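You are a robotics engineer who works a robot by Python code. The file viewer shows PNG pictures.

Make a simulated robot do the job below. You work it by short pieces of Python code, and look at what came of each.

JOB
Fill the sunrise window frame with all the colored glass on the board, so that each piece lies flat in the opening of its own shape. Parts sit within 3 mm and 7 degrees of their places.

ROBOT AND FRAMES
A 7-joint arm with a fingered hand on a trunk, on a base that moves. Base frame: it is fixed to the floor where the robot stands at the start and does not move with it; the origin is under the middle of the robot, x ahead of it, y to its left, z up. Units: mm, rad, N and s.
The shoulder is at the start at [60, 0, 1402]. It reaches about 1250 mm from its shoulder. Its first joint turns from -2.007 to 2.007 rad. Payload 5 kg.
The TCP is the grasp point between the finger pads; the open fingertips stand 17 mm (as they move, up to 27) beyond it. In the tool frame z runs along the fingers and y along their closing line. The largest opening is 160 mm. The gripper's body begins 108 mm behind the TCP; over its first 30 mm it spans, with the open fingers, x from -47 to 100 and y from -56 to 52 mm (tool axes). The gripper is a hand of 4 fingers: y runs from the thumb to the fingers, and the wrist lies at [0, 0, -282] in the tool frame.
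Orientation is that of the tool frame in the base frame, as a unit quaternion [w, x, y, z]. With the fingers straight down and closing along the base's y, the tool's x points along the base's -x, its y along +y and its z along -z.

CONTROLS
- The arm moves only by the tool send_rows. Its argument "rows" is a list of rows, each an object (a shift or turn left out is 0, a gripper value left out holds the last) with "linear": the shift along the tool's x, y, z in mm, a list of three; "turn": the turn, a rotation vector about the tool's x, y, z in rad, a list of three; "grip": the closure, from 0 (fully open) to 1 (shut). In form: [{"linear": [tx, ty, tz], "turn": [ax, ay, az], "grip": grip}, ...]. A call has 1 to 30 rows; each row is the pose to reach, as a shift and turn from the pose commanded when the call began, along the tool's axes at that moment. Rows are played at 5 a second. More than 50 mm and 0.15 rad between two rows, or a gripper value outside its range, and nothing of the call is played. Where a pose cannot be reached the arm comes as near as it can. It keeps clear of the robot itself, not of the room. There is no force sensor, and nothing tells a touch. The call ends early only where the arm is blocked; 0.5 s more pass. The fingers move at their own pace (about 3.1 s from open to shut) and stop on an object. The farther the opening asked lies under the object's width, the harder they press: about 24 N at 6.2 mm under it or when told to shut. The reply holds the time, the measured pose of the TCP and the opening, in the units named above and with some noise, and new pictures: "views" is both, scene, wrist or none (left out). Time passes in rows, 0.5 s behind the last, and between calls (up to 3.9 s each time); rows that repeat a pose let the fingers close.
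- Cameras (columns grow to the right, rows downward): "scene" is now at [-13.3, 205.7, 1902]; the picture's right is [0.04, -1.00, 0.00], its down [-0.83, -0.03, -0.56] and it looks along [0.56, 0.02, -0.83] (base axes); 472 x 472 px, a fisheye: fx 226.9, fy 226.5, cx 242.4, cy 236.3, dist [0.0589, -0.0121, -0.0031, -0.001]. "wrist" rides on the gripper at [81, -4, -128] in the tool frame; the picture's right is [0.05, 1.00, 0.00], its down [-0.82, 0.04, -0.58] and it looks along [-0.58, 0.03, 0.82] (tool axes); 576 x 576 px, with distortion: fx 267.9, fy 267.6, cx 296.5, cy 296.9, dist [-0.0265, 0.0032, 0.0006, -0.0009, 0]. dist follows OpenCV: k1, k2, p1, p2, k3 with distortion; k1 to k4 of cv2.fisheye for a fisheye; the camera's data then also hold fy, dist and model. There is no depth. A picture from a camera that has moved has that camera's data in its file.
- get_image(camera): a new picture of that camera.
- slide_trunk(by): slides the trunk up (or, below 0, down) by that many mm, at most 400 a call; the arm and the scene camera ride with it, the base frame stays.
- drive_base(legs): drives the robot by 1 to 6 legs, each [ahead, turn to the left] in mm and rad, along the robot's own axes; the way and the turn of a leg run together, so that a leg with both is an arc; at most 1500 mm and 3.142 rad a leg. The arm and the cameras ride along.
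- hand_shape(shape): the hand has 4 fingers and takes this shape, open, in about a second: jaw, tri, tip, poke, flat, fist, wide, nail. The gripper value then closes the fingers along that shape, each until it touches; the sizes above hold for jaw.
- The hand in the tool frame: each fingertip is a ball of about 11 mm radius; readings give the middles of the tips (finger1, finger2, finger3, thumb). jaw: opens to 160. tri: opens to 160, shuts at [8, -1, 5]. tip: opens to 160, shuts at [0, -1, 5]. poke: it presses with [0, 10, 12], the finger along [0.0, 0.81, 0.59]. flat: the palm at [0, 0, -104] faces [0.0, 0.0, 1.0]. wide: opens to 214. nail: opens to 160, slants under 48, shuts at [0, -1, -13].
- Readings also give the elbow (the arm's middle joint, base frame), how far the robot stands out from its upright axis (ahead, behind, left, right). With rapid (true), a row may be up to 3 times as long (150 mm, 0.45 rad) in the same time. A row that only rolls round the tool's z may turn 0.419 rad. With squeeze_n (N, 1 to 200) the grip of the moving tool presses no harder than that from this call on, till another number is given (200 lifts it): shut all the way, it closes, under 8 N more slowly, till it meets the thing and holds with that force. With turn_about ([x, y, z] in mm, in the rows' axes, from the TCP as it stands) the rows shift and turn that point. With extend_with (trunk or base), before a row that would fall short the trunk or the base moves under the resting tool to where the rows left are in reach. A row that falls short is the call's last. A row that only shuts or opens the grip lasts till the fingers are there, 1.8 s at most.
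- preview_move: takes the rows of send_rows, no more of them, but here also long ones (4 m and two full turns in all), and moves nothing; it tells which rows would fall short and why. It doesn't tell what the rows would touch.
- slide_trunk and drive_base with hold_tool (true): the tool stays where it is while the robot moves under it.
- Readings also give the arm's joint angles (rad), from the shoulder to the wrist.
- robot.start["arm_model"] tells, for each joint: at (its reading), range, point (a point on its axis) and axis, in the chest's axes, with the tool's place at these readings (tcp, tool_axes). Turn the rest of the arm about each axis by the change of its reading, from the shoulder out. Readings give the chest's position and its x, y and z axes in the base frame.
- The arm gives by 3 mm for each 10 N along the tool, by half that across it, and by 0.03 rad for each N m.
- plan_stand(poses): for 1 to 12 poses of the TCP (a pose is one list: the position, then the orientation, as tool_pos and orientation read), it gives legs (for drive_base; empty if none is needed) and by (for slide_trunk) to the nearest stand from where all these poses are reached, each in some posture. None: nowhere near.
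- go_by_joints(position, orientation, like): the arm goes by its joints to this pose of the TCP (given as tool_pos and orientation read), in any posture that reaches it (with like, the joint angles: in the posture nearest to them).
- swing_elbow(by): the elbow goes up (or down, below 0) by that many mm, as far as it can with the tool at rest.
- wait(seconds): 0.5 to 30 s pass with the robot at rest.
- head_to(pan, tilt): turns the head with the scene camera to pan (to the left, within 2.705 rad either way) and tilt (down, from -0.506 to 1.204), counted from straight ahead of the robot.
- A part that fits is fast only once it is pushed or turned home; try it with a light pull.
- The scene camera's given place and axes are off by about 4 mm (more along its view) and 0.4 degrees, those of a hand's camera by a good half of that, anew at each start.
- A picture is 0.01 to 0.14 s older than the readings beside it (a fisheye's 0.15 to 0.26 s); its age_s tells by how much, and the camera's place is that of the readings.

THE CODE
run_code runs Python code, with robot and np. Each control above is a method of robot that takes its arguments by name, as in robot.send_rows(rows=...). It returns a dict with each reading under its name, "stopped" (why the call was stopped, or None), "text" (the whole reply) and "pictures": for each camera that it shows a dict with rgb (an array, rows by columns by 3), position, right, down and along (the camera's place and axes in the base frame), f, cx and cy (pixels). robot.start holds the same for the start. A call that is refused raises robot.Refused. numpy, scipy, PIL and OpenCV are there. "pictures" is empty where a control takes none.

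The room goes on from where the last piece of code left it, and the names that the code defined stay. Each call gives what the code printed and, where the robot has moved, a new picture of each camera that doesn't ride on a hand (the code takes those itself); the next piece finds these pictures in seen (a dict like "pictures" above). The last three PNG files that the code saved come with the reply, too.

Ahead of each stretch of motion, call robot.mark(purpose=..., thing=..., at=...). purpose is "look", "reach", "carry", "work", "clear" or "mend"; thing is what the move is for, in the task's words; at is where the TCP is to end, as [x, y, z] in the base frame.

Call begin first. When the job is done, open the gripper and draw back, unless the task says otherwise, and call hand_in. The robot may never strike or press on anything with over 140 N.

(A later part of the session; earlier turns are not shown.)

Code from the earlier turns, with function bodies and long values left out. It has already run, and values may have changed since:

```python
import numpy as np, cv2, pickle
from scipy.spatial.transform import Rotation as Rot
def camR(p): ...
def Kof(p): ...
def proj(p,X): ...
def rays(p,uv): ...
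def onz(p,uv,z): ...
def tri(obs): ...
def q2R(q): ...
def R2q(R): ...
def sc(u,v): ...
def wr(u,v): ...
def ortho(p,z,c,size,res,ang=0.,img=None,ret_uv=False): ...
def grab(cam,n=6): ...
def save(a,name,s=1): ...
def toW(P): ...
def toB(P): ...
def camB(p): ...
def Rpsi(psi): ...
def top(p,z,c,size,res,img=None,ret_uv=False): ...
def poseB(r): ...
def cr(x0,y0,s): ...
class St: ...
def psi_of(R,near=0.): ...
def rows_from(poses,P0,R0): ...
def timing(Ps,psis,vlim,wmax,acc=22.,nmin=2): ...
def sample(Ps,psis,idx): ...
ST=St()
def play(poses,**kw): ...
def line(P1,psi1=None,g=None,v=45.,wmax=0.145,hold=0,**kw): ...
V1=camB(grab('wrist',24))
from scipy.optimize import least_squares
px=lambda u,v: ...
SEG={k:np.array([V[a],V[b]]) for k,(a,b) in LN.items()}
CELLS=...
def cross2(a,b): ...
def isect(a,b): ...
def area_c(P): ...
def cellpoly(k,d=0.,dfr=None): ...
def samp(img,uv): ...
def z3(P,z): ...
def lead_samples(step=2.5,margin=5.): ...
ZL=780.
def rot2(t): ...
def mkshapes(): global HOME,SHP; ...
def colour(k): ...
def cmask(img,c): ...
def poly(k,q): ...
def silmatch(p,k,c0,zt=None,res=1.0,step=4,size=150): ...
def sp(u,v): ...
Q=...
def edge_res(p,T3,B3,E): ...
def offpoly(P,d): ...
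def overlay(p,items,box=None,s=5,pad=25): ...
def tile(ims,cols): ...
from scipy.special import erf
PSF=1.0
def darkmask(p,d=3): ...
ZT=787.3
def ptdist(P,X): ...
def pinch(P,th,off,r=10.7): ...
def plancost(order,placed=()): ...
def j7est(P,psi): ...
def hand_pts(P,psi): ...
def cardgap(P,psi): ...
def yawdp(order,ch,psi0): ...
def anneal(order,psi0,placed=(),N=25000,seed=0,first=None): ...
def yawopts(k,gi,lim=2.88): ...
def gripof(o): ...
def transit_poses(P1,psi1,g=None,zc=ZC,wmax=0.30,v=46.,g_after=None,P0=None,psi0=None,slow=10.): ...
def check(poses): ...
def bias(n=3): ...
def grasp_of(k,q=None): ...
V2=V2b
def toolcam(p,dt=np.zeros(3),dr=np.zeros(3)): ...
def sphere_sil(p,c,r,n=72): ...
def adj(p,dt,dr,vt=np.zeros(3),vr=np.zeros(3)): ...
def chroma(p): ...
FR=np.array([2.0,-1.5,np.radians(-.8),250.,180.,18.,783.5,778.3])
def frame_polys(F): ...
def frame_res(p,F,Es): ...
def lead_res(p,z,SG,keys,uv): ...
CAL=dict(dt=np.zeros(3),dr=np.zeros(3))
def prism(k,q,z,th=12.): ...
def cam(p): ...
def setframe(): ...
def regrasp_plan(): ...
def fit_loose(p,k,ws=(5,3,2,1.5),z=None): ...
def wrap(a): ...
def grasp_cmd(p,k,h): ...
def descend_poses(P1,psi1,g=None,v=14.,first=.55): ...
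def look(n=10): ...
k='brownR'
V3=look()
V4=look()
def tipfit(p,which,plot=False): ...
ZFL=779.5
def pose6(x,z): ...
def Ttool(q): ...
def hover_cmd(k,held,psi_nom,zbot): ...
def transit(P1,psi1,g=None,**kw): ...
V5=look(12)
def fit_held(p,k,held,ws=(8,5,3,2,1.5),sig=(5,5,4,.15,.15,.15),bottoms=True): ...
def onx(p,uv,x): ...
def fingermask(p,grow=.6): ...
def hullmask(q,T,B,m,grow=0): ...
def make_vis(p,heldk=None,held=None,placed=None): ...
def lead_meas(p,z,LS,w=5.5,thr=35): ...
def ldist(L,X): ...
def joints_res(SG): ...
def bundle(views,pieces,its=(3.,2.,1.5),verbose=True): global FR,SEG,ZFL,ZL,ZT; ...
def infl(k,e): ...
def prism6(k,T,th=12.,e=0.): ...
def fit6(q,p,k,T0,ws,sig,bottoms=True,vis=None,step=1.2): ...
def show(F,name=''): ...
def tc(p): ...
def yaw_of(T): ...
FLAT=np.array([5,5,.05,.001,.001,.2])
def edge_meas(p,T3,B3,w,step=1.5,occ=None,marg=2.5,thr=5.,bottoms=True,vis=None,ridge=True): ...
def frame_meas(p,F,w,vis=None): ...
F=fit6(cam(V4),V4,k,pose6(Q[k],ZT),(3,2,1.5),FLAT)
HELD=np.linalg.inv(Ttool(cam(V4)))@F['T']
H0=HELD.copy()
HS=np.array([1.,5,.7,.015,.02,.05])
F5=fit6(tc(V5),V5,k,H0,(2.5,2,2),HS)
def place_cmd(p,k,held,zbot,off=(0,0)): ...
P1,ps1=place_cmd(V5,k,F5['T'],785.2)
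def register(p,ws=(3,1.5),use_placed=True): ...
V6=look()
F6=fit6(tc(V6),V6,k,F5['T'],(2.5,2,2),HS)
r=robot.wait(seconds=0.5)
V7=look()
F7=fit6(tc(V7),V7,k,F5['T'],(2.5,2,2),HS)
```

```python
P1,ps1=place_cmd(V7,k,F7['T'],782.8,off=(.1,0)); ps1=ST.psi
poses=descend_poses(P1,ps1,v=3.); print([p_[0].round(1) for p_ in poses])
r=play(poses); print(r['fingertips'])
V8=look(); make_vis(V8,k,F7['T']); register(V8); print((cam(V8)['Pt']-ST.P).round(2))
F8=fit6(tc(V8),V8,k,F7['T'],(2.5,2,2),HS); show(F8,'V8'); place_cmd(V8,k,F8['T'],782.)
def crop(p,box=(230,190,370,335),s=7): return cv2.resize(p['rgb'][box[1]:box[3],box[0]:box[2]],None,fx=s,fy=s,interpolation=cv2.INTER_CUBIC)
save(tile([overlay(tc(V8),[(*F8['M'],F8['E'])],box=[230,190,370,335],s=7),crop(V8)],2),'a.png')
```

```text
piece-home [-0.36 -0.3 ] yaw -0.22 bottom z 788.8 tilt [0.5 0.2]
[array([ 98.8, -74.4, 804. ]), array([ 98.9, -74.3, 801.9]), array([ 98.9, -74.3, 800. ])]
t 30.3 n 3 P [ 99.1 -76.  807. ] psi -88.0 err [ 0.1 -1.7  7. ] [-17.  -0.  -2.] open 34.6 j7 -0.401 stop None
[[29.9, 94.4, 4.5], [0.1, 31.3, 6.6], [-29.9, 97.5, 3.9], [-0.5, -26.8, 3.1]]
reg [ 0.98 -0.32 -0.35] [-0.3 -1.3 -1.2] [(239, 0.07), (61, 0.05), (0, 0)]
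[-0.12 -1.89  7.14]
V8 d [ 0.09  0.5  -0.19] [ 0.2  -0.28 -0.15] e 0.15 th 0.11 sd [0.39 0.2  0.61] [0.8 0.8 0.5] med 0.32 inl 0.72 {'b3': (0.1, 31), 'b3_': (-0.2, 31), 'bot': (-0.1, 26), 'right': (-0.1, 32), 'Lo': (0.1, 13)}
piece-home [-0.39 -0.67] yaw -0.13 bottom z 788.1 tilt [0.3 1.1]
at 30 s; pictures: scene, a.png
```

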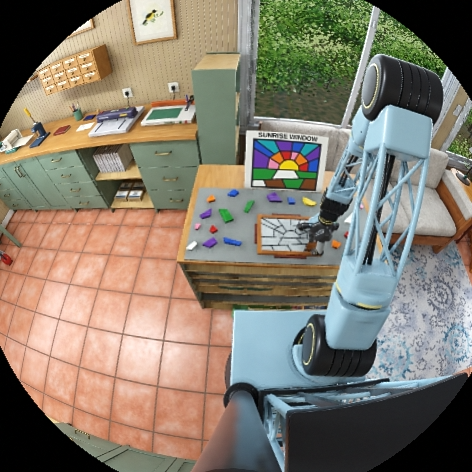

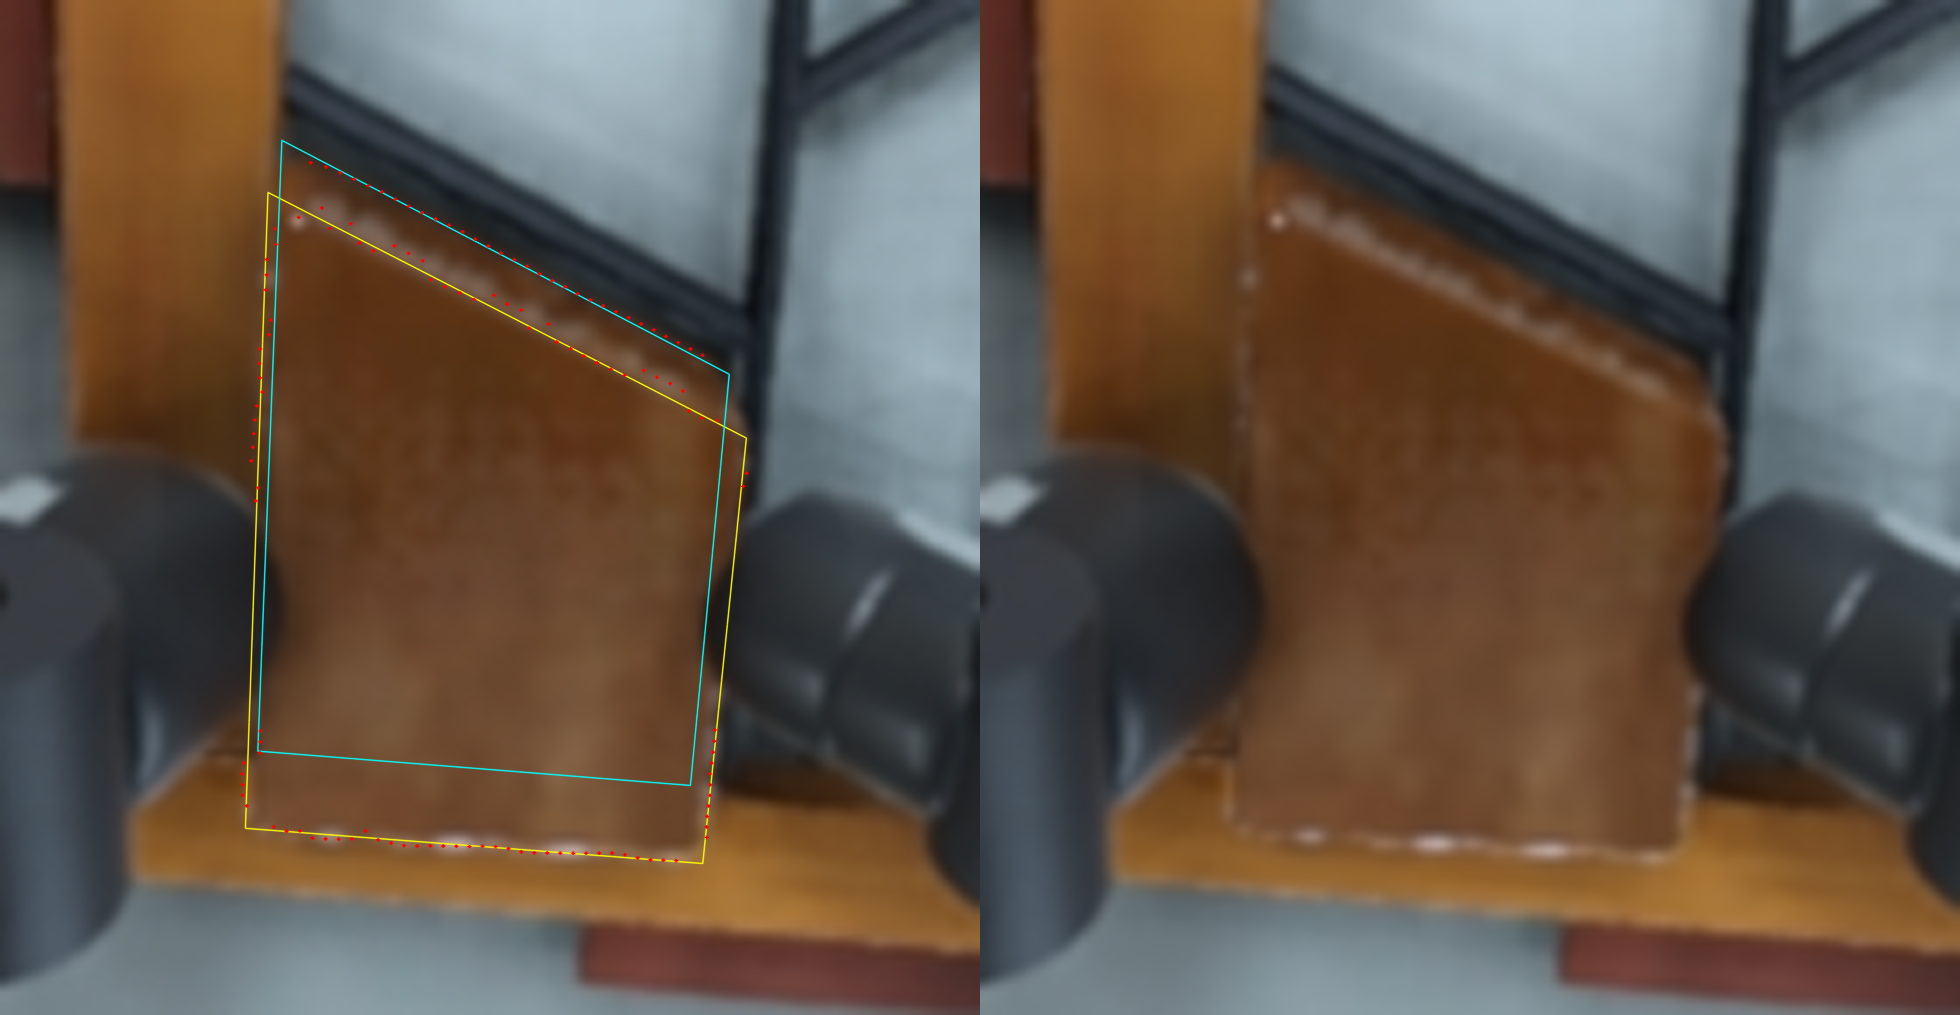

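```python
V8b=look(20); V8b['vc']=V8['vc']; V8b['visf']=V8['visf']
ims=[]
for nm,p,ks in (('V8',V8b,('orange4','tealR','red5')),('V5',V5,('orange4','tealR','red5')),('V3',V3,('greenL','greenR','red2','blueL')),('V1',V1,('yellow','purpleL','blueT'))):
    for j in ks:
        q=cam(p); x=Q[j].copy()
        def mdl(y): P=infl(j,y[4]+1e-9)@rot2(y[2]).T+y[:2]; return z3(P,ZT),z3(P,ZT-y[3])
        y=np.r_[x,12.5,0]
        for w in (4,3,2):
            E=edge_meas(q,*mdl(y),w,occ=p['occ'],step=1.)
            y=least_squares(lambda v:np.r_[edge_res(q,*mdl(v),E)*E[:,7],(v[3]-12.5)*.01,v[4]*.5,(v[:3]-y[:3])*.05],y,loss='soft_l1',f_scale=.3,x_scale=[1,1,.03,1,1]).x
        print(nm,j,(y[:3]-x).round(2),'th %.2f e %.2f'%(y[3],y[4]),int((E[:,1]==1).sum()))
        if nm in('V8','V3'): ims.append(overlay(q,[(*mdl(y),E)],s=6,pad=14))
save(tile(ims[:6],3),'a.png')
q=cam(V8b); I=frame_polys(FR)[0][0]
c=crop(V8b,(235,190,305,330),10); c=np.clip((c/255)**.7*300,0,255)
ov=dict(q); ov['rgb']=np.clip((q['rgb']/255)**.7*300,0,255)
Tw=Ttool(q)@F8['T']
save(tile([c,overlay(ov,[(np.array([I[3]*.3+I[2]*.7,I[2]]),None,None),(prism6(k,Tw)[1],None,None)],box=[235,190,305,330],s=10)],2),'b.png'); print(I)
```

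```text
V8 orange4 [ 0.37 -0.04 -0.01] th 12.77 e 0.26 47
V8 tealR [ 0.78 -0.31 -0.01] th 12.81 e -0.04 50
V8 red5 [ 1.14  0.74 -0.  ] th 13.11 e 0.00 51
V5 orange4 [ 0.06 -0.11 -0.01] th 12.71 e 0.15 47
V5 tealR [ 0.04 -0.16 -0.01] th 12.61 e -0.04 50
V5 red5 [0.56 0.75 0.01] th 13.05 e -0.23 51
V3 greenL [-0.32  0.21  0.  ] th 13.81 e -0.30 101
V3 greenR [0.11 0.12 0.  ] th 13.41 e -0.19 69
V3 red2 [-0.93  1.53 -0.01] th 13.71 e -0.55 45
V3 blueL [ 6.09 -0.39 -0.16] th 13.08 e -2.29 59
V1 yellow [-0.46 -0.06 -0.02] th 12.34 e 0.12 65
V1 purpleL [ 0.02 -0.02 -0.  ] th 12.62 e -0.22 58
V1 blueT [-0.04  0.01 -0.01] th 12.50 e -0.02 27
[[-120.31427576   86.8792297   786.42927978]
 [ 126.93630022   83.52668292  786.42927978]
 [ 124.5347883   -93.58500056  786.42927978]
 [-122.71578767  -90.23245378  786.42927978]]
at 30 s; pictures: b.png
```

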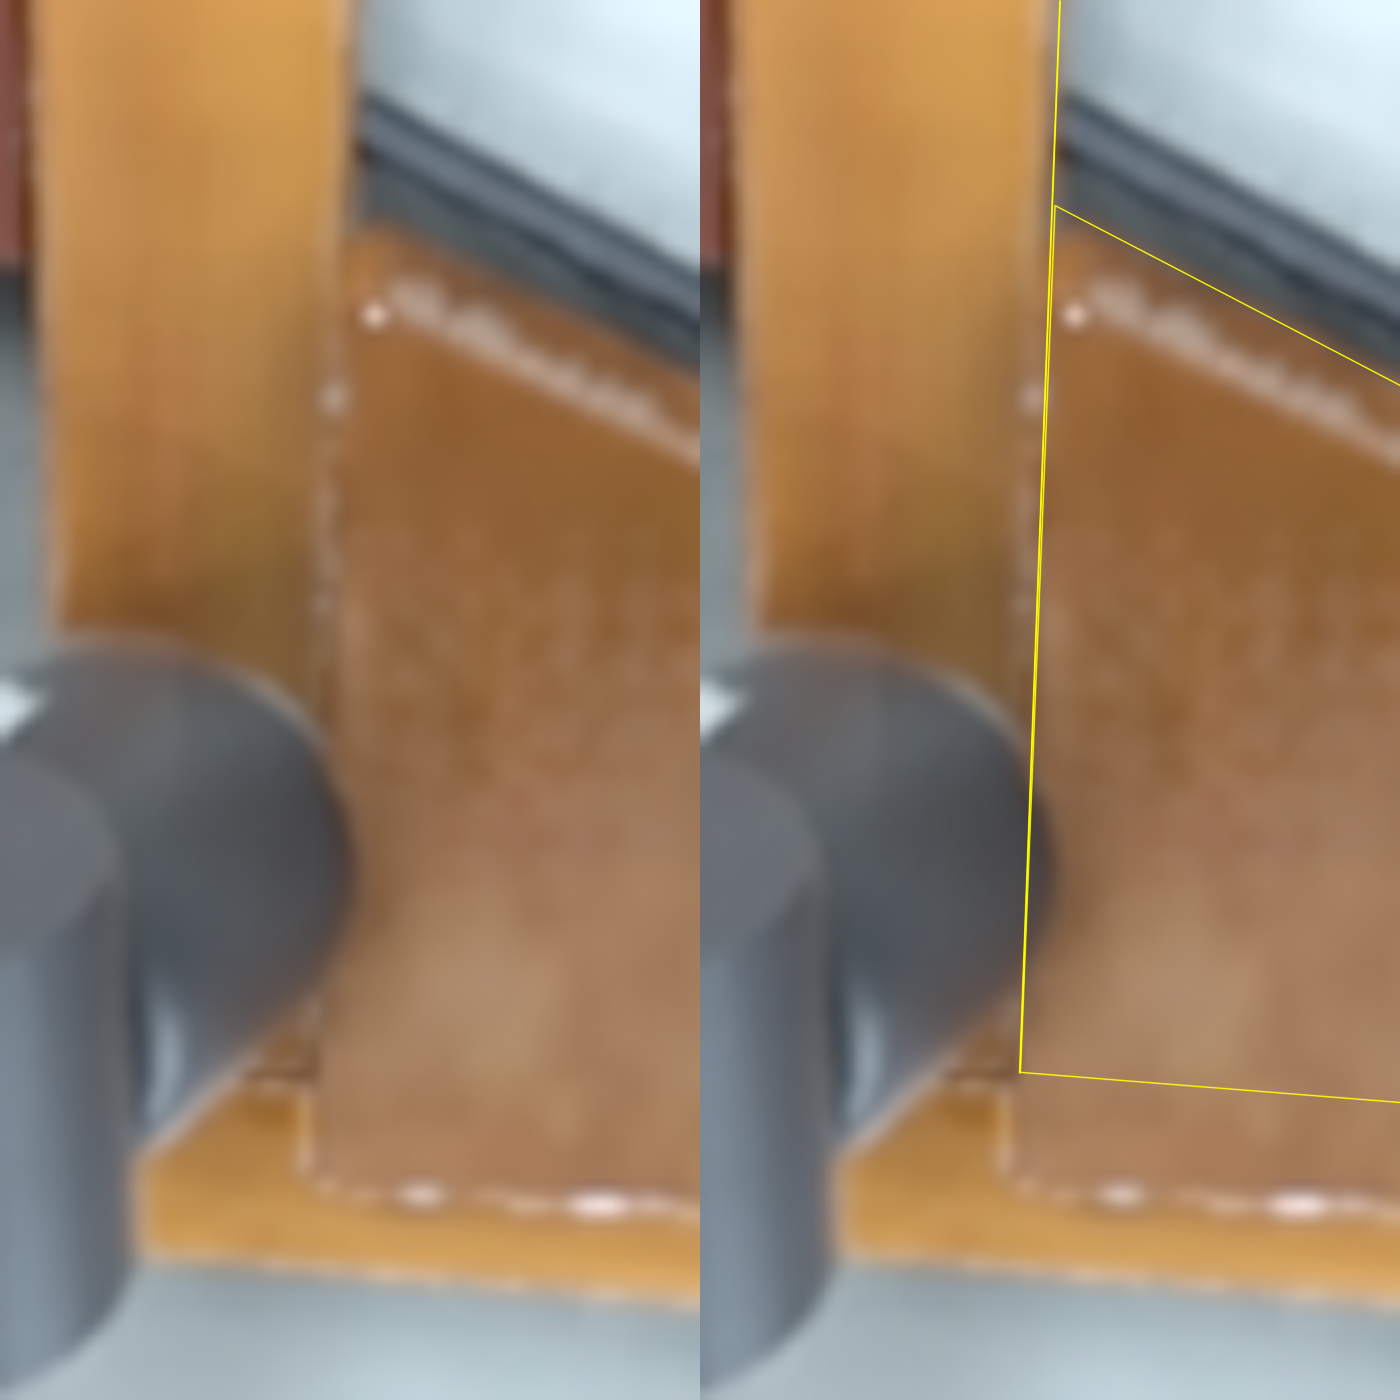

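```python
robot.mark(purpose='mend',thing='brown glass piece for the lower right corner',at=toW([99,-74,810]).tolist())
P1=ST.P.copy(); P1[2]=811.; P1[1]+=.6
r=play([(np.r_[ST.P[:2],806.],ST.R,None),(np.r_[ST.P[:2],810.],ST.R,None),(P1,ST.R,None)]); print(r['fingertips'])
V9=look(); make_vis(V9,k,F7['T']); register(V9); print((cam(V9)['Pt']-ST.P).round(2),(Rot.from_matrix(cam(V9)['Rt']@ST.R.T).as_rotvec()*1e3).round(1))
F9=fit6(tc(V9),V9,k,F7['T'],(2.5,2,2),HS); show(F9,'V9'); place_cmd(V9,k,F9['T'],782.)
save(tile([overlay(tc(V9),[(*F9['M'],F9['E'])],box=[230,190,370,335],s=7),crop(V9)],2),'a.png')
```

```text
t 31.2 n 3 P [ 97.8 -73.1 810.3] psi -88.0 err [-1.2  0.6 -0.7] [-2.  1. -4.] open 33.0 j7 -0.407 stop None
[[29.9, 94.4, 4.5], [0.1, 31.3, 6.6], [-29.9, 97.5, 3.9], [-0.3, -26.4, 3.5]]
reg [ 0.45 -0.7  -0.74] [-1.9 -1.  -0.3] [(250, 0.07), (59, 0.07), (0, 0)]
[ 0.14  0.12 -1.19] [-1.5  0.6 -5.9]
V9 d [ 0.51 -0.59 -0.18] [-0.25 -0.3  -1.3 ] e 0.29 th -0.10 sd [0.38 0.18 0.61] [0.8 0.8 0.4] med 0.25 inl 0.78 {'b3': (-0.0, 31), 'b3_': (0.0, 31), 'bot': (-0.2, 24), 'right': (-0.0, 32), 'Lo': (-0.2, 15)}
piece-home [-0.51  1.22] yaw 1.02 bottom z 790.8 tilt [ 0.3 -0.5]
at 31 s; pictures: scene, a.png
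```

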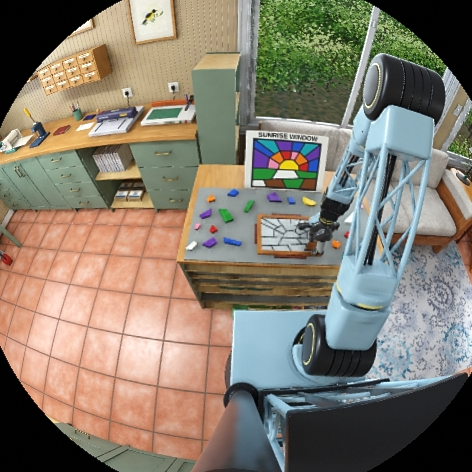

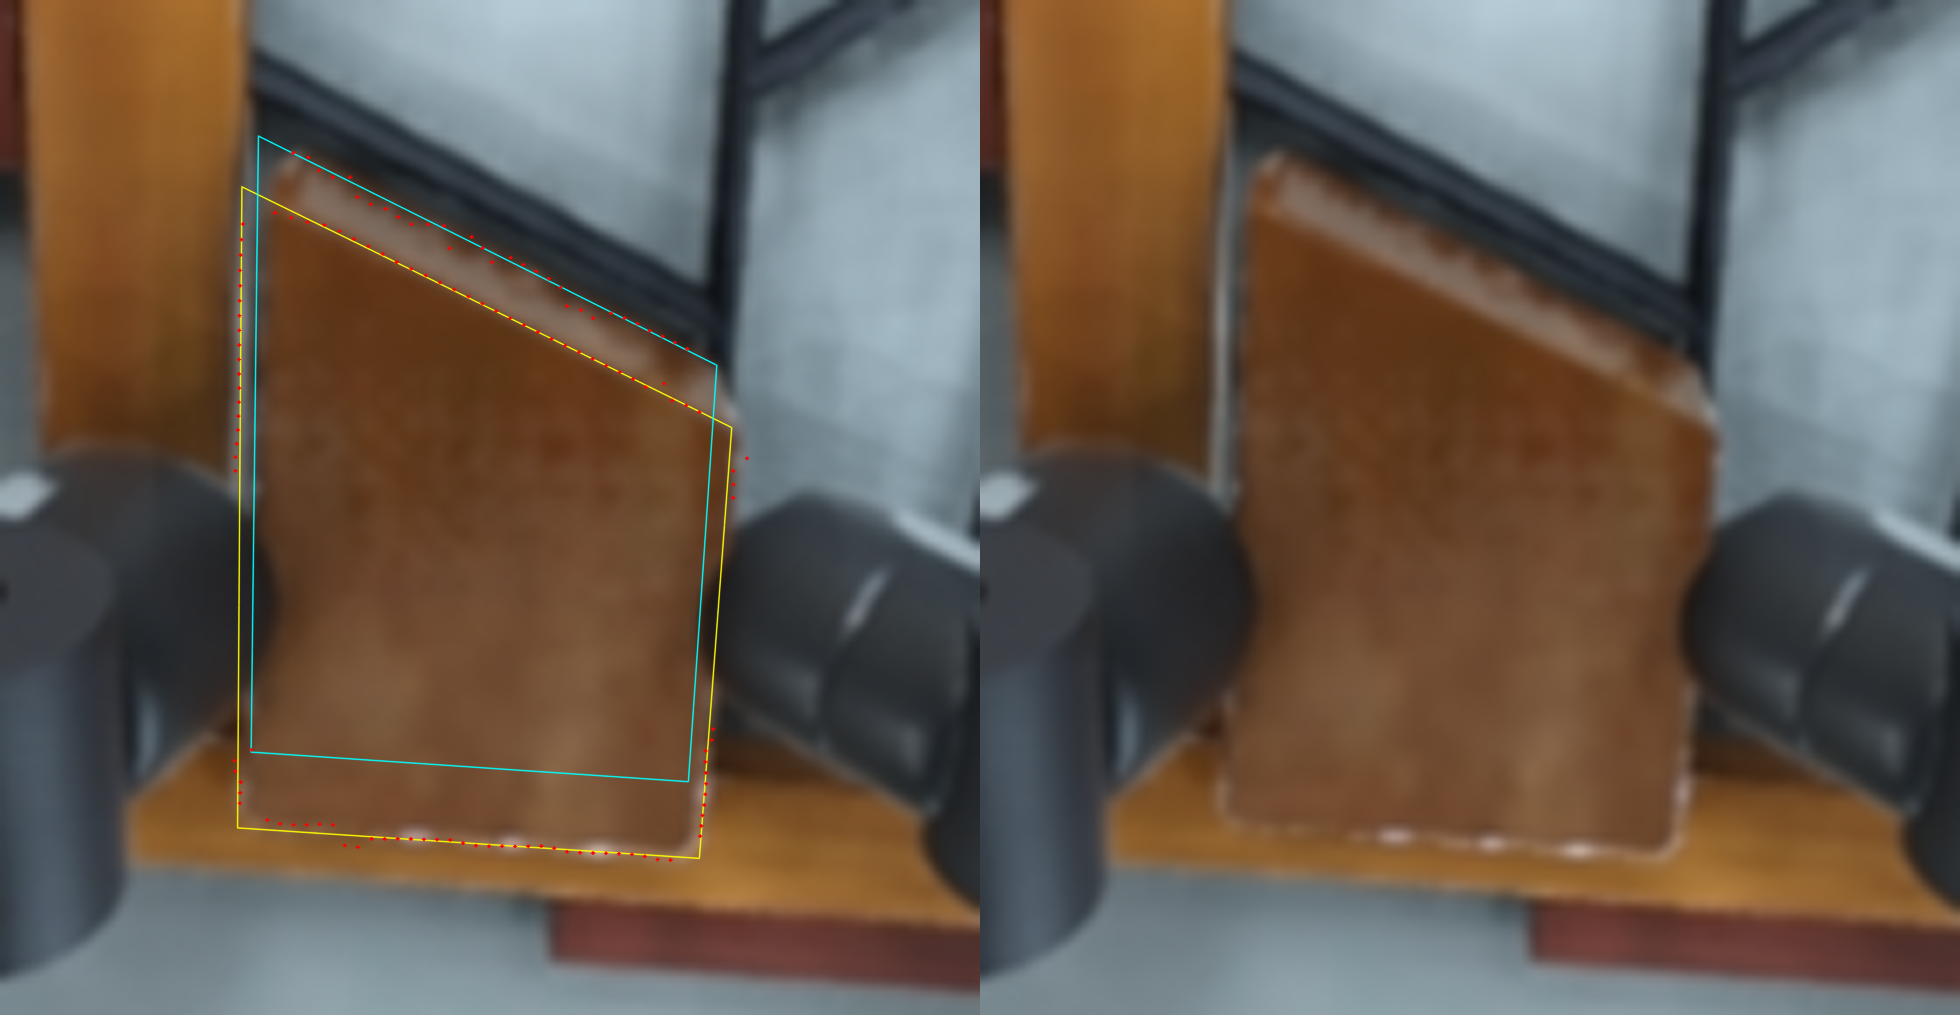

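```python
def edge_meas(p,T3,B3,w,step=1.5,occ=None,marg=3.,thr=5.,bottoms=True,vis=None,ridge=True):
    """rows: edge, bottom?, s, u, v, nu, nv, weight, contrast"""
    n=len(T3); C=p['position']; out=[]; img=p['rgb']
    up=T3[0]-B3[0]; up=up/np.linalg.norm(up)
    for i in range(n):
        a,b=T3[i],T3[(i+1)%n]; L=np.linalg.norm(b-a); nrm=np.cross(b-a,up)/L
        s=np.arange(marg,L-marg+.01,step)/L
        if len(s)==0: continue
        s=s+(1-s[-1]-s[0])/2
        facing=(C-a)@nrm>0
        for bot in ((0,1) if facing else (0,)):
            A,B=(B3[i],B3[(i+1)%n]) if bot else (a,b)
            P=A+np.outer(s,B-A); uv=proj(p,P)
            ok=(uv.min(1)>5)&(uv.max(1)<570)&((P-C)@p['along']>30)
            if not ok.any(): continue
            P,uv,sv=P[ok],uv[ok],s[ok]
            t=proj(p,P+(B-A)/L*.5)-uv; t/=np.maximum(np.linalg.norm(t,axis=1),1e-9)[:,None]
            nn=np.c_[-t[:,1],t[:,0]]; ww=w; gap=0.
            sg=np.sign(((proj(p,P+nrm*.5)-uv)*nn).sum(1)); nn=nn*sg[:,None]   # outward
            if facing:
                gp=np.abs(((proj(p,P+(T3[0]-B3[0])*(1 if bot else -1))-uv)*nn).sum(1)); gap=gp.mean()
                if bot and (gap<4.5 or not bottoms): continue
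                if gap>=4.5: ww=min(w,gap*.55)
            two=facing and .7<gap<4.5
            pad=3.0 if two else 4.5
            o=np.arange(-ww-pad,ww+pad+(gap if two else 0)+.01,.25)
            U=uv[:,None,:]+o[None,:,None]*nn[:,None,:]
            Cc=(samp(img,U)*2+samp(img,U+t[:,None,:]*.8)+samp(img,U-t[:,None,:]*.8)+samp(img,U+t[:,None,:]*1.8)*.5+samp(img,U-t[:,None,:]*1.8)*.5)/5
            ok=np.ones(len(sv),bool)
            if occ is not None:
                for e in (-2.,0,2.5):
                    ii=np.clip(np.round(uv+nn*e).astype(int),0,575); ok&=~occ[ii[:,1],ii[:,0]]
            if vis is not None: ok&=vis(P)
            mn=Cc.min(-1); rid=mn[:,8:-8]-np.maximum(mn[:,:-16],mn[:,16:]); orid=o[8:-8]
            def ridge_at(j,x):
                if not ridge or bot: return None
                m=np.where((orid>x-1.6)&(orid<x+1.7))[0]
                if len(m)<3: return None
                b_=m[mn[j,m+8].argmax()]
                if rid[j,b_]<9 or b_ in (m[0],m[-1]): return None
                lo,hi=max(0,b_+8-3),b_+8+4; c=np.polyfit(o[lo:hi],mn[j,lo:hi],2)
                return (np.clip(-c[1]/2/c[0],orid[b_]-.7,orid[b_]+.7) if c[0]<0 else orid[b_])+.3
            if two:
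                xs=np.arange(-ww,ww+.01,.1)
                st=lambda x: .5+.5*erf((o[None,:]-x[:,None])/PSF/np.sqrt(2))
                s1_,s2_=st(xs),st(xs+gap)
                Bm=np.stack([1-s1_,s1_-s2_,s2_],-1); reg=np.tile(np.array([[[.6,-1,0]]])*.7,(len(xs),1,1)); Bm=np.concatenate([Bm,reg],1)
                Pi=np.linalg.pinv(Bm)
                for j in np.where(ok)[0]:
                    y=np.r_[Cc[j],np.zeros((1,3))]; co=Pi@y; e=((Bm@co-y)**2).sum((1,2)); m=e.argmin()
                    con=np.linalg.norm(co[m,0]-co[m,2])
                    if m in (0,len(xs)-1) or con<thr*2.5: continue
                    out.append((i,0,sv[j],*(uv[j]+nn[j]*xs[m]),*nn[j],.4,con/2.6))
                continue
            G=np.linalg.norm(Cc[:,4:]-Cc[:,:-4],axis=-1); oo=o[2:-2]
            for j in np.where(ok)[0]:
                g=G[j]; pk=np.where((g[1:-1]>=g[:-2])&(g[1:-1]>g[2:])&(g[1:-1]>thr)&(np.abs(oo[1:-1])<=ww))[0]+1
                if not len(pk): continue
                sc_=g[pk]*np.exp(-.5*(oo[pk]/ww)**2)
                m=pk[sc_.argmax()] if (bot or not ridge) else pk[(sc_>.35*sc_.max())&(g[pk]>min(8,g[pk].max()-.01))|(sc_==sc_.max())][0]   # coming from the piece's top: the first clear edge
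                lo,hi=max(0,m-3),min(len(g),m+4); c=np.polyfit(oo[lo:hi],g[lo:hi],2)
                x=np.clip(-c[1]/2/c[0],oo[m]-.5,oo[m]+.5) if c[0]<0 else oo[m]
                xr=ridge_at(j,x); wt=min(1.,g[m]/15)*(.4 if bot else 1)
                if xr is not None: x=xr; wt*=.8
                out.append((i,bot,sv[j],*(uv[j]+nn[j]*(x-(gap/2 if gap<4.5 else 0))),*nn[j],wt,g[m]))
    return np.array(out).reshape(-1,9)
TH=12.6
def prism(k,q,z,th=None): P=poly(k,q); return z3(P,z),z3(P,z-(th or TH))
def prism6(k,T,th=None,e=0.):
    P=infl(k,e) if e else SHP[k]; th=th or TH
    return z3(P,0.)@T[:3,:3].T+T[:3,3], z3(P,-th)@T[:3,:3].T+T[:3,3]
def fit6(q,p,k,T0,ws,sig,bottoms=True,vis=None,step=1.2,x0=None):
    x=np.zeros(8) if x0 is None else np.array(x0,float); sig=np.r_[sig,.25,.6]
    def T_(x):
        T=T0.copy(); T[:3,:3]=Rot.from_rotvec(x[3:6]).as_matrix()@T0[:3,:3]; T[:3,3]+=x[:3]; return T
    M=lambda x: prism6(k,T_(x),TH+x[7],x[6]+1e-9)
    for w in ws:
        E=edge_meas(q,*M(x),w,occ=p['occ'],step=step,bottoms=bottoms,vis=vis)
        def f(y):
            R=edge_res(q,*M(y),E)*E[:,7]; R=np.sign(R)*np.sqrt(2*.3**2*(np.sqrt(1+(R/.3)**2)-1))/1.2
            return np.r_[R,y/sig]
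        s=least_squares(f,x,x_scale=[1,1,1,.03,.03,.03,1,1]); x=s.x
    rs=edge_res(q,*M(x),E); sd=np.sqrt(np.diag(np.linalg.pinv(s.jac.T@s.jac)))
    return dict(T=T_(x),x=x,sd=sd,E=E,M=M(x),med=float(np.median(np.abs(rs))) if len(rs) else 9,inl=float((np.abs(rs)<.6).mean()) if len(rs) else 0,n=len(rs),per={CELLS[k][int(i)]+'_'*int(b):(round(float(np.median(rs[(E[:,0]==i)&(E[:,1]==b)])),1),int(((E[:,0]==i)&(E[:,1]==b)).sum())) for i,b in sorted(set(map(tuple,E[:,:2])))})
ims=[]
for nm,p in (('V5',V5),('V7',V7),('V9',V9)):
    F=fit6(tc(p),p,k,H0,(2.5,2,2),HS); show(F,nm); place_cmd(p,k,F['T'],782.)
    if nm!='V7': ims.append(overlay(tc(p),[(*F['M'],F['E'])],box=[250,200,350,325],s=9))
F9=F
save(tile(ims,2),'a.png')
```

```text
V5 d [-0.03  0.02 -0.05] [-0.14  0.28  0.06] e 0.02 th 0.13 sd [0.38 0.17 0.61] [0.8 0.8 0.4] med 0.27 inl 0.83 {'b3': (0.0, 30), 'b3_': (-0.2, 30), 'bot': (-0.0, 25), 'right': (-0.3, 30), 'Lo': (-0.1, 13)}
piece-home [0.73 3.71] yaw 0.07 bottom z 795.4 tilt [ 0.5 -0.2]
V7 d [-0.03  0.35 -0.13] [-0.2  -0.13 -0.5 ] e 0.06 th 0.14 sd [0.38 0.19 0.61] [0.8 0.7 0.5] med 0.21 inl 0.85 {'b3': (0.0, 30), 'b3_': (-0.2, 30), 'bot': (-0.0, 25), 'right': (-0.1, 31), 'Lo': (0.2, 12)}
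piece-home [-0.26 -0.19] yaw 0.16 bottom z 788.6 tilt [-0.   0.1]
V9 d [ 0.35 -0.34 -0.18] [-0.23 -0.29 -1.48] e 0.25 th -0.10 sd [0.38 0.18 0.61] [0.8 0.8 0.4] med 0.23 inl 0.79 {'b3': (0.0, 30), 'b3_': (0.0, 29), 'bot': (-0.2, 24), 'right': (-0.1, 31), 'Lo': (-0.2, 15)}
piece-home [-0.3   1.19] yaw 1.08 bottom z 790.4 tilt [-0.2 -0.3]
at 31 s; pictures: a.png
```

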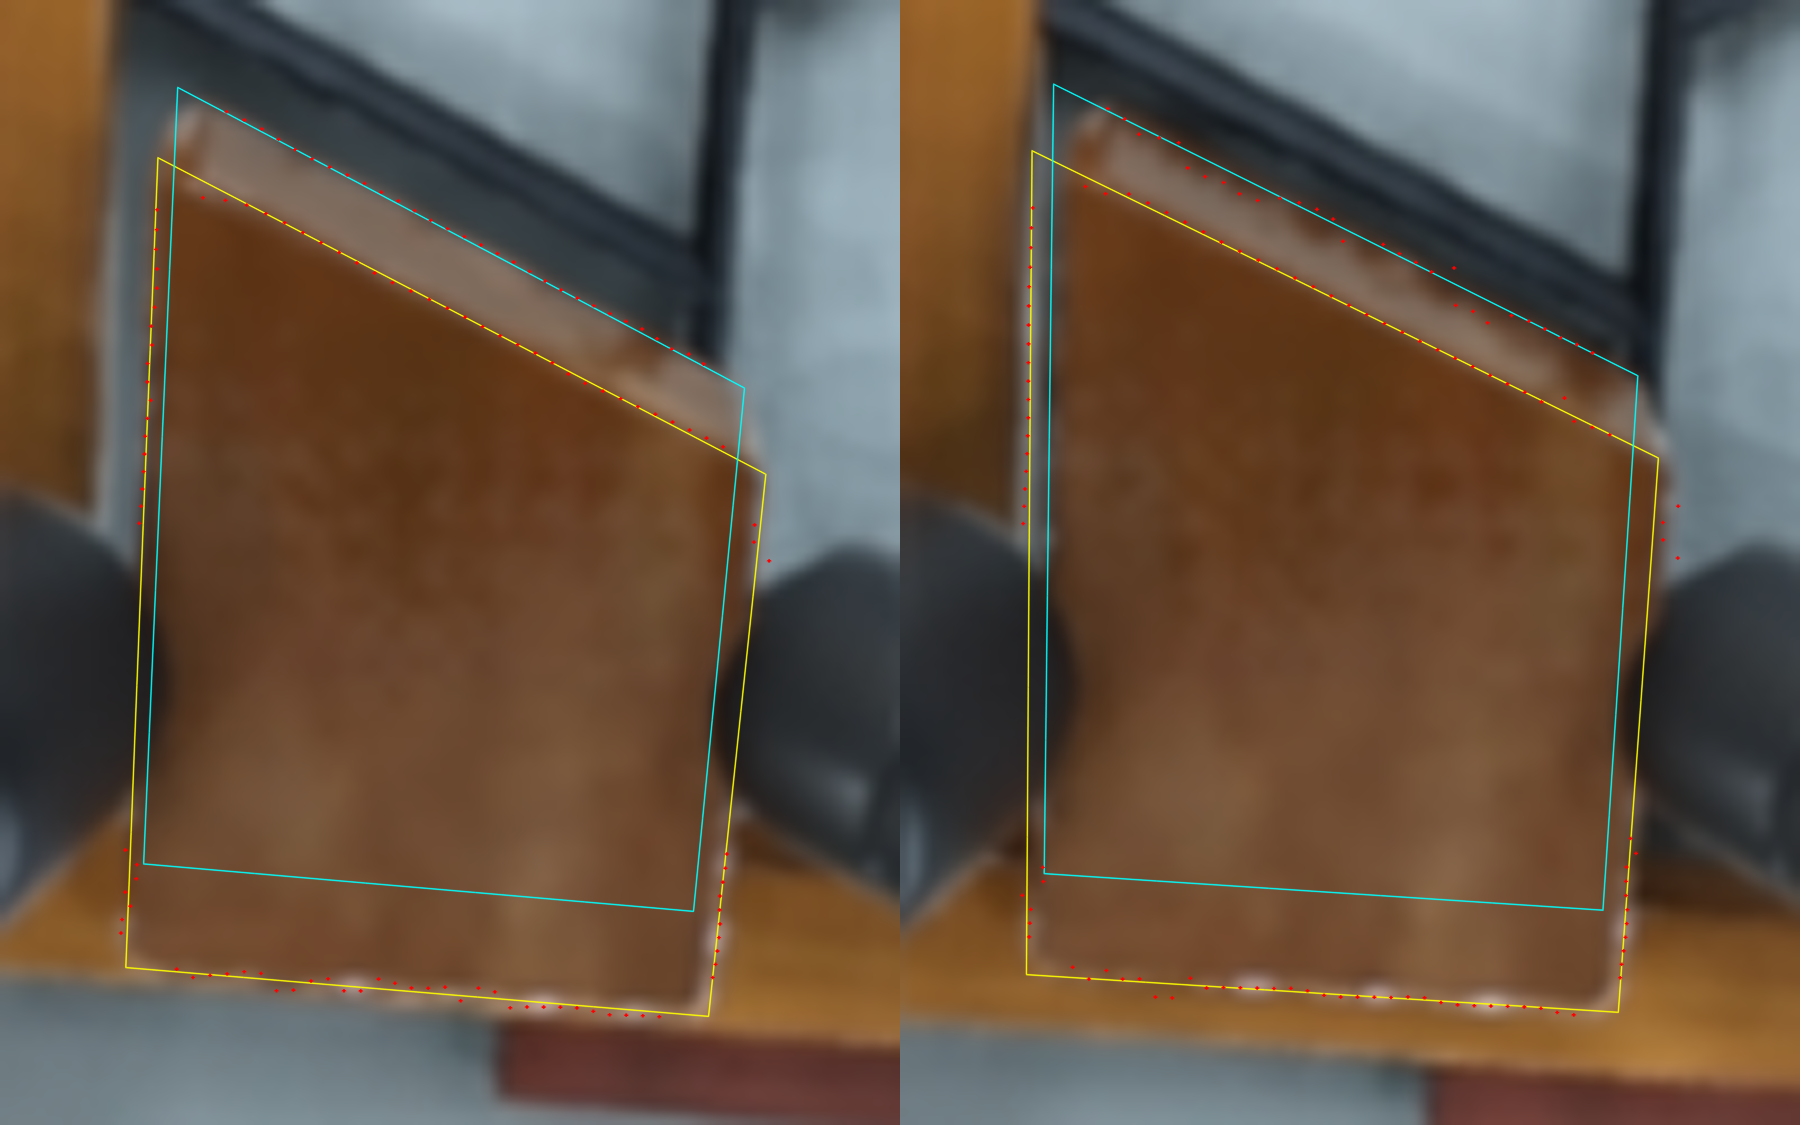

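```python
F5=fit6(tc(V5),V5,k,H0,(2.5,2,2),HS)
H9=F5['T'].copy(); H9[1,3]+=.5
F9=fit6(tc(V9),V9,k,H9,(1.5,1.3),np.array([.5,.5,.3,.01,.01,.006])); show(F9,'V9')
P1,ps1=place_cmd(V9,k,F9['T'],789.2); print(P1-ST.P,np.degrees(ps1-ST.psi))
robot.mark(purpose='carry',thing='brown glass piece for the lower right corner',at=toW(P1).tolist())
r=play([((ST.P+P1)/2,Rpsi((ps1+ST.psi)/2),None),(P1,Rpsi(ps1),None)])
V10=look(); make_vis(V10,k,F9['T']); register(V10); print((cam(V10)['Pt']-ST.P).round(2),(Rot.from_matrix(cam(V10)['Rt']@ST.R.T).as_rotvec()*1e3).round(1))
place_cmd(V10,k,F9['T'],782.)
save(overlay(tc(V10),[(*F9['M'],None)],box=[250,200,350,325],s=9),'a.png')
```

```text
V9 d [-0.01  0.03 -0.01] [ 0.2  -0.1  -0.14] e 0.03 th -0.03 sd [0.21 0.15 0.28] [0.5 0.5 0.3] med 0.20 inl 0.87 {'b3': (-0.0, 30), 'b3_': (-0.1, 21), 'bot': (0.1, 23), 'right': (-0.1, 29), 'Lo': (0.1, 12)}
piece-home [-0.01  2.04] yaw -0.32 bottom z 790.3 tilt [ 0.3 -0. ]
[ 0.02200941 -2.03988985 -1.06351598] 0.31664448897668807
t 32.2 n 2 P [ 99.4 -75.6 810.2] psi -87.7 err [0.5 0.2 0.3] [ 1. -3.  0.] open 33.0 j7 -0.412 stop None
reg [ 0.4  -0.41  0.66] [-0.7 -0.5 -1. ] [(239, 0.05), (63, 0.07), (0, 0)]
[-0.21  0.13 -1.21] [ 1.3 -1.9 -2. ]
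piece-home [-0.32  0.06] yaw 0.23 bottom z 789.2 tilt [ 0.2 -0.2]
at 32 s; pictures: scene, a.png
```

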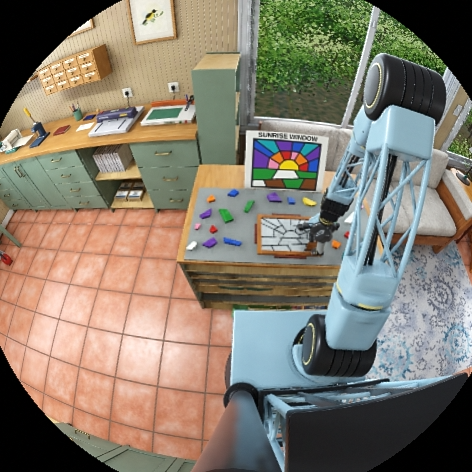

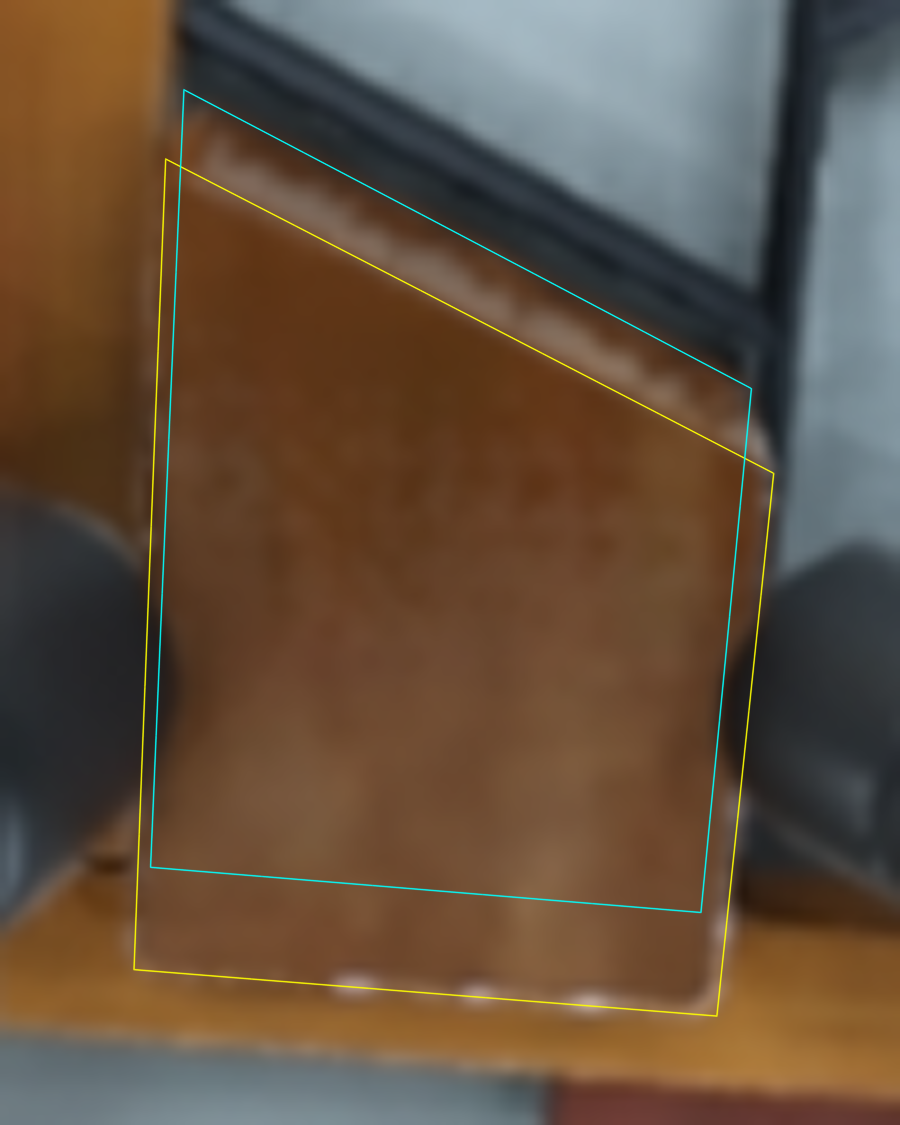

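```python
r=play([(ST.P,ST.R,None)]*3,squeeze_n=3); print(r['fingertips'])
V11=look(); make_vis(V11,k,F9['T']); register(V11)
print(tipfit(V10,1),tipfit(V10,3)); print(tipfit(V11,1),tipfit(V11,3))
save(tile([overlay(tc(V10),[(*F9['M'],None)],box=[250,200,350,325],s=9),overlay(tc(V11),[(*F9['M'],None)],box=[250,200,350,325],s=9)],2),'a.png')
```

```text
t 33.3 n 3 P [ 99.6 -75.7 810.2] psi -87.7 err [0.7 0.  0.3] [ 1. -3.  0.] open 34.7 j7 -0.412 stop None
[[29.8, 104.4, 0.5], [0.0, 32.2, 7.1], [-29.9, 102.9, 0.2], [-0.7, -27.5, 4.3]]
reg [ 0.45 -0.6   0.78] [-0.9 -0.8 -1.1] [(238, 0.06), (62, 0.07), (0, 0)]
(array([-0.87, 35.81,  5.6 ]), np.float64(14.75), 'inner y 21.06', 47) (array([  1.03, -26.32,   4.1 ]), np.float64(12.0), 'inner y -14.33', 45)
(array([-0.98, 36.11,  5.6 ]), np.float64(14.54), 'inner y 21.57', 47) (array([  0.64, -26.71,   4.1 ]), np.float64(12.14), 'inner y -14.57', 45)
at 33 s; pictures: scene, a.png
```

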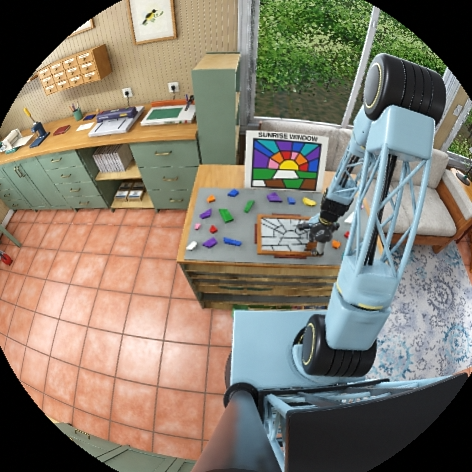

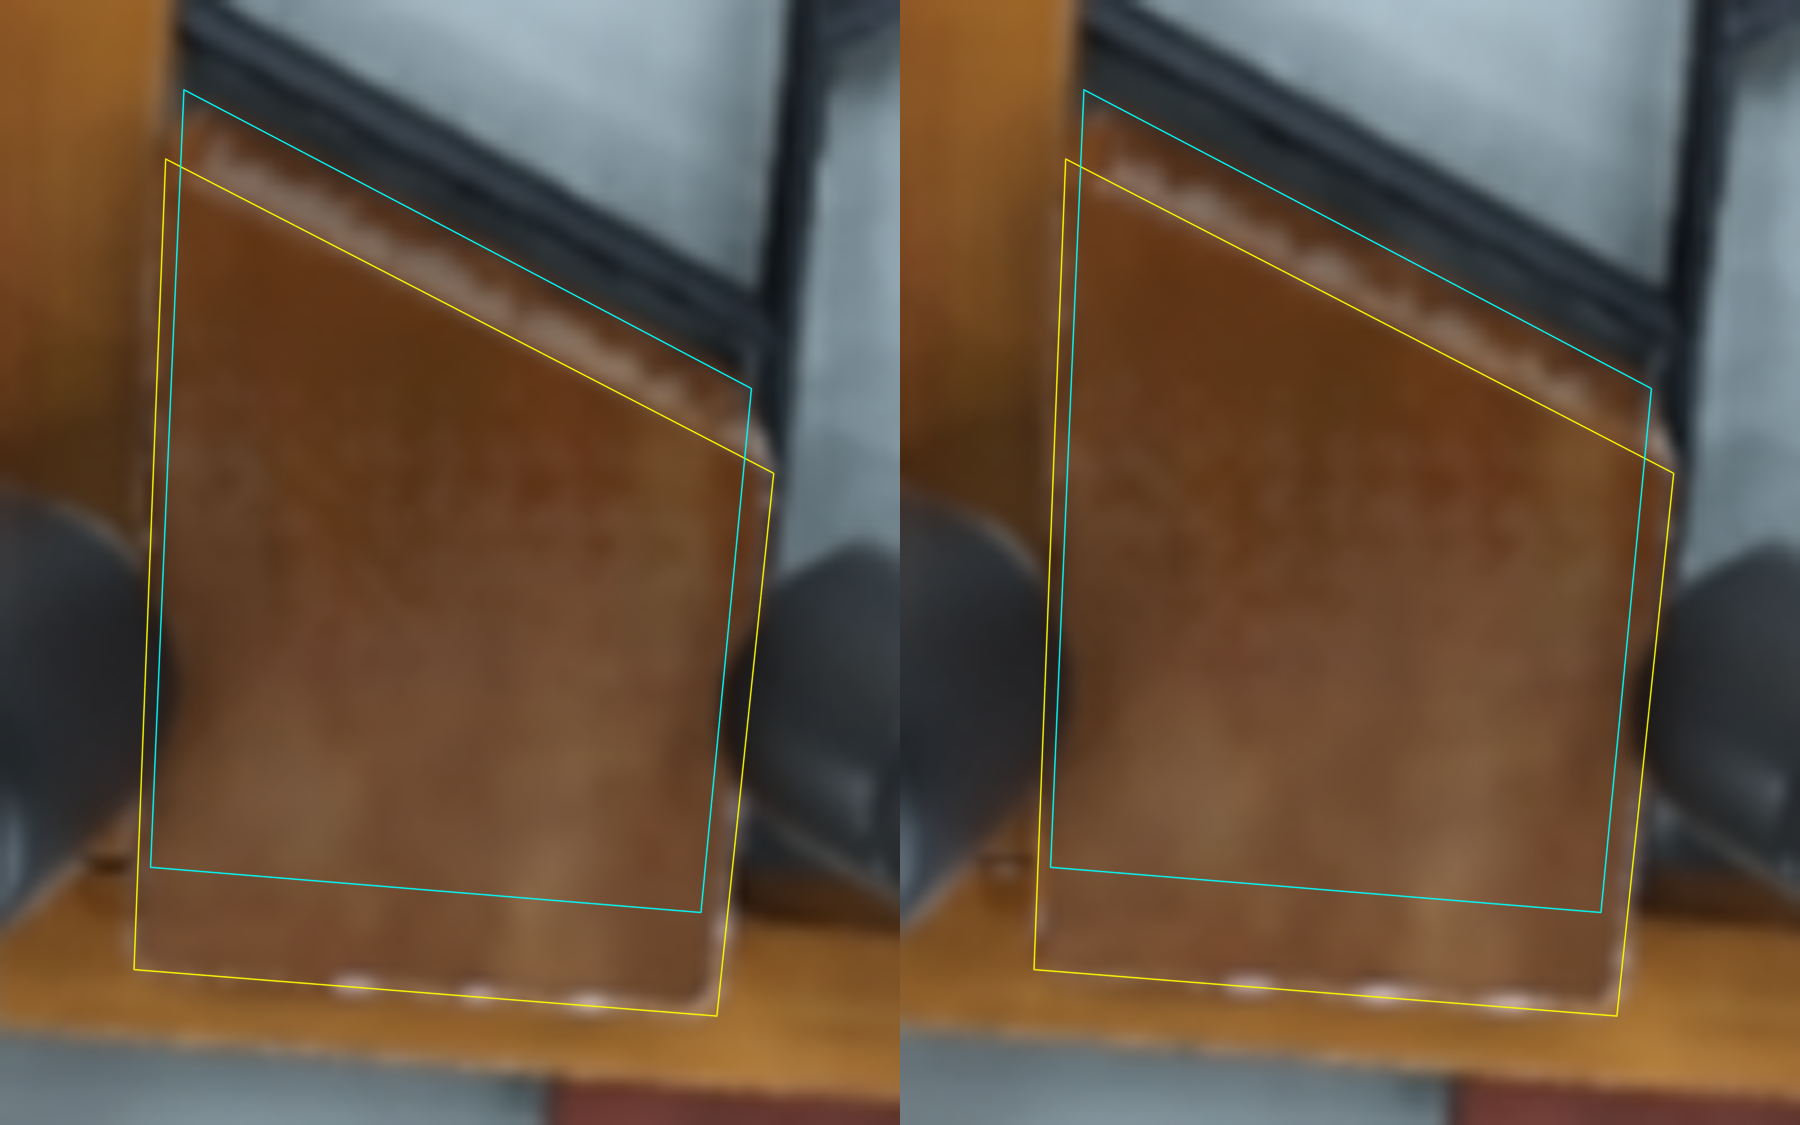

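```python
r=robot.wait(seconds=0.8); ST.r=r; print(r['t'],r['opening'],r['fingertips'])
V12=look(); make_vis(V12,k,F9['T']); register(V12)
print(tipfit(V12,1),tipfit(V12,3))
F=fit6(tc(V12),V12,k,F9['T'],(1.5,1.3),np.array([.5,.5,.3,.01,.01,.006])); show(F,'V12'); place_cmd(V12,k,F['T'],782.)
save(tile([overlay(tc(V12),[(*F9['M'],None)],box=[250,200,350,325],s=9)],1),'a.png')
```

```text
34.1 34.3 [[29.7, 108.9, -3.4], [0.0, 32.2, 7.1], [-30.3, 109.0, -3.2], [-0.7, -27.5, 4.3]]
reg [ 0.46 -0.6   0.73] [-1.  -0.8 -1.1] [(241, 0.06), (62, 0.07), (0, 0)]
(array([-0.95, 36.24,  5.6 ]), np.float64(14.57), 'inner y 21.67', 47) (array([  0.86, -26.44,   4.1 ]), np.float64(11.9), 'inner y -14.54', 45)
V12 d [ 0.19 -0.18  0.01] [ 0.12  0.08 -0.22] e 0.14 th 0.03 sd [0.21 0.16 0.28] [0.5 0.5 0.3] med 0.20 inl 0.89 {'b3': (-0.0, 30), 'b3_': (-0.1, 30), 'bot': (-0.1, 27), 'right': (0.0, 31), 'Lo': (-0.2, 15)}
piece-home [-0.28 -0.51] yaw 0.45 bottom z 789.2 tilt [ 0.2 -0. ]
at 34 s; pictures: scene, a.png
```

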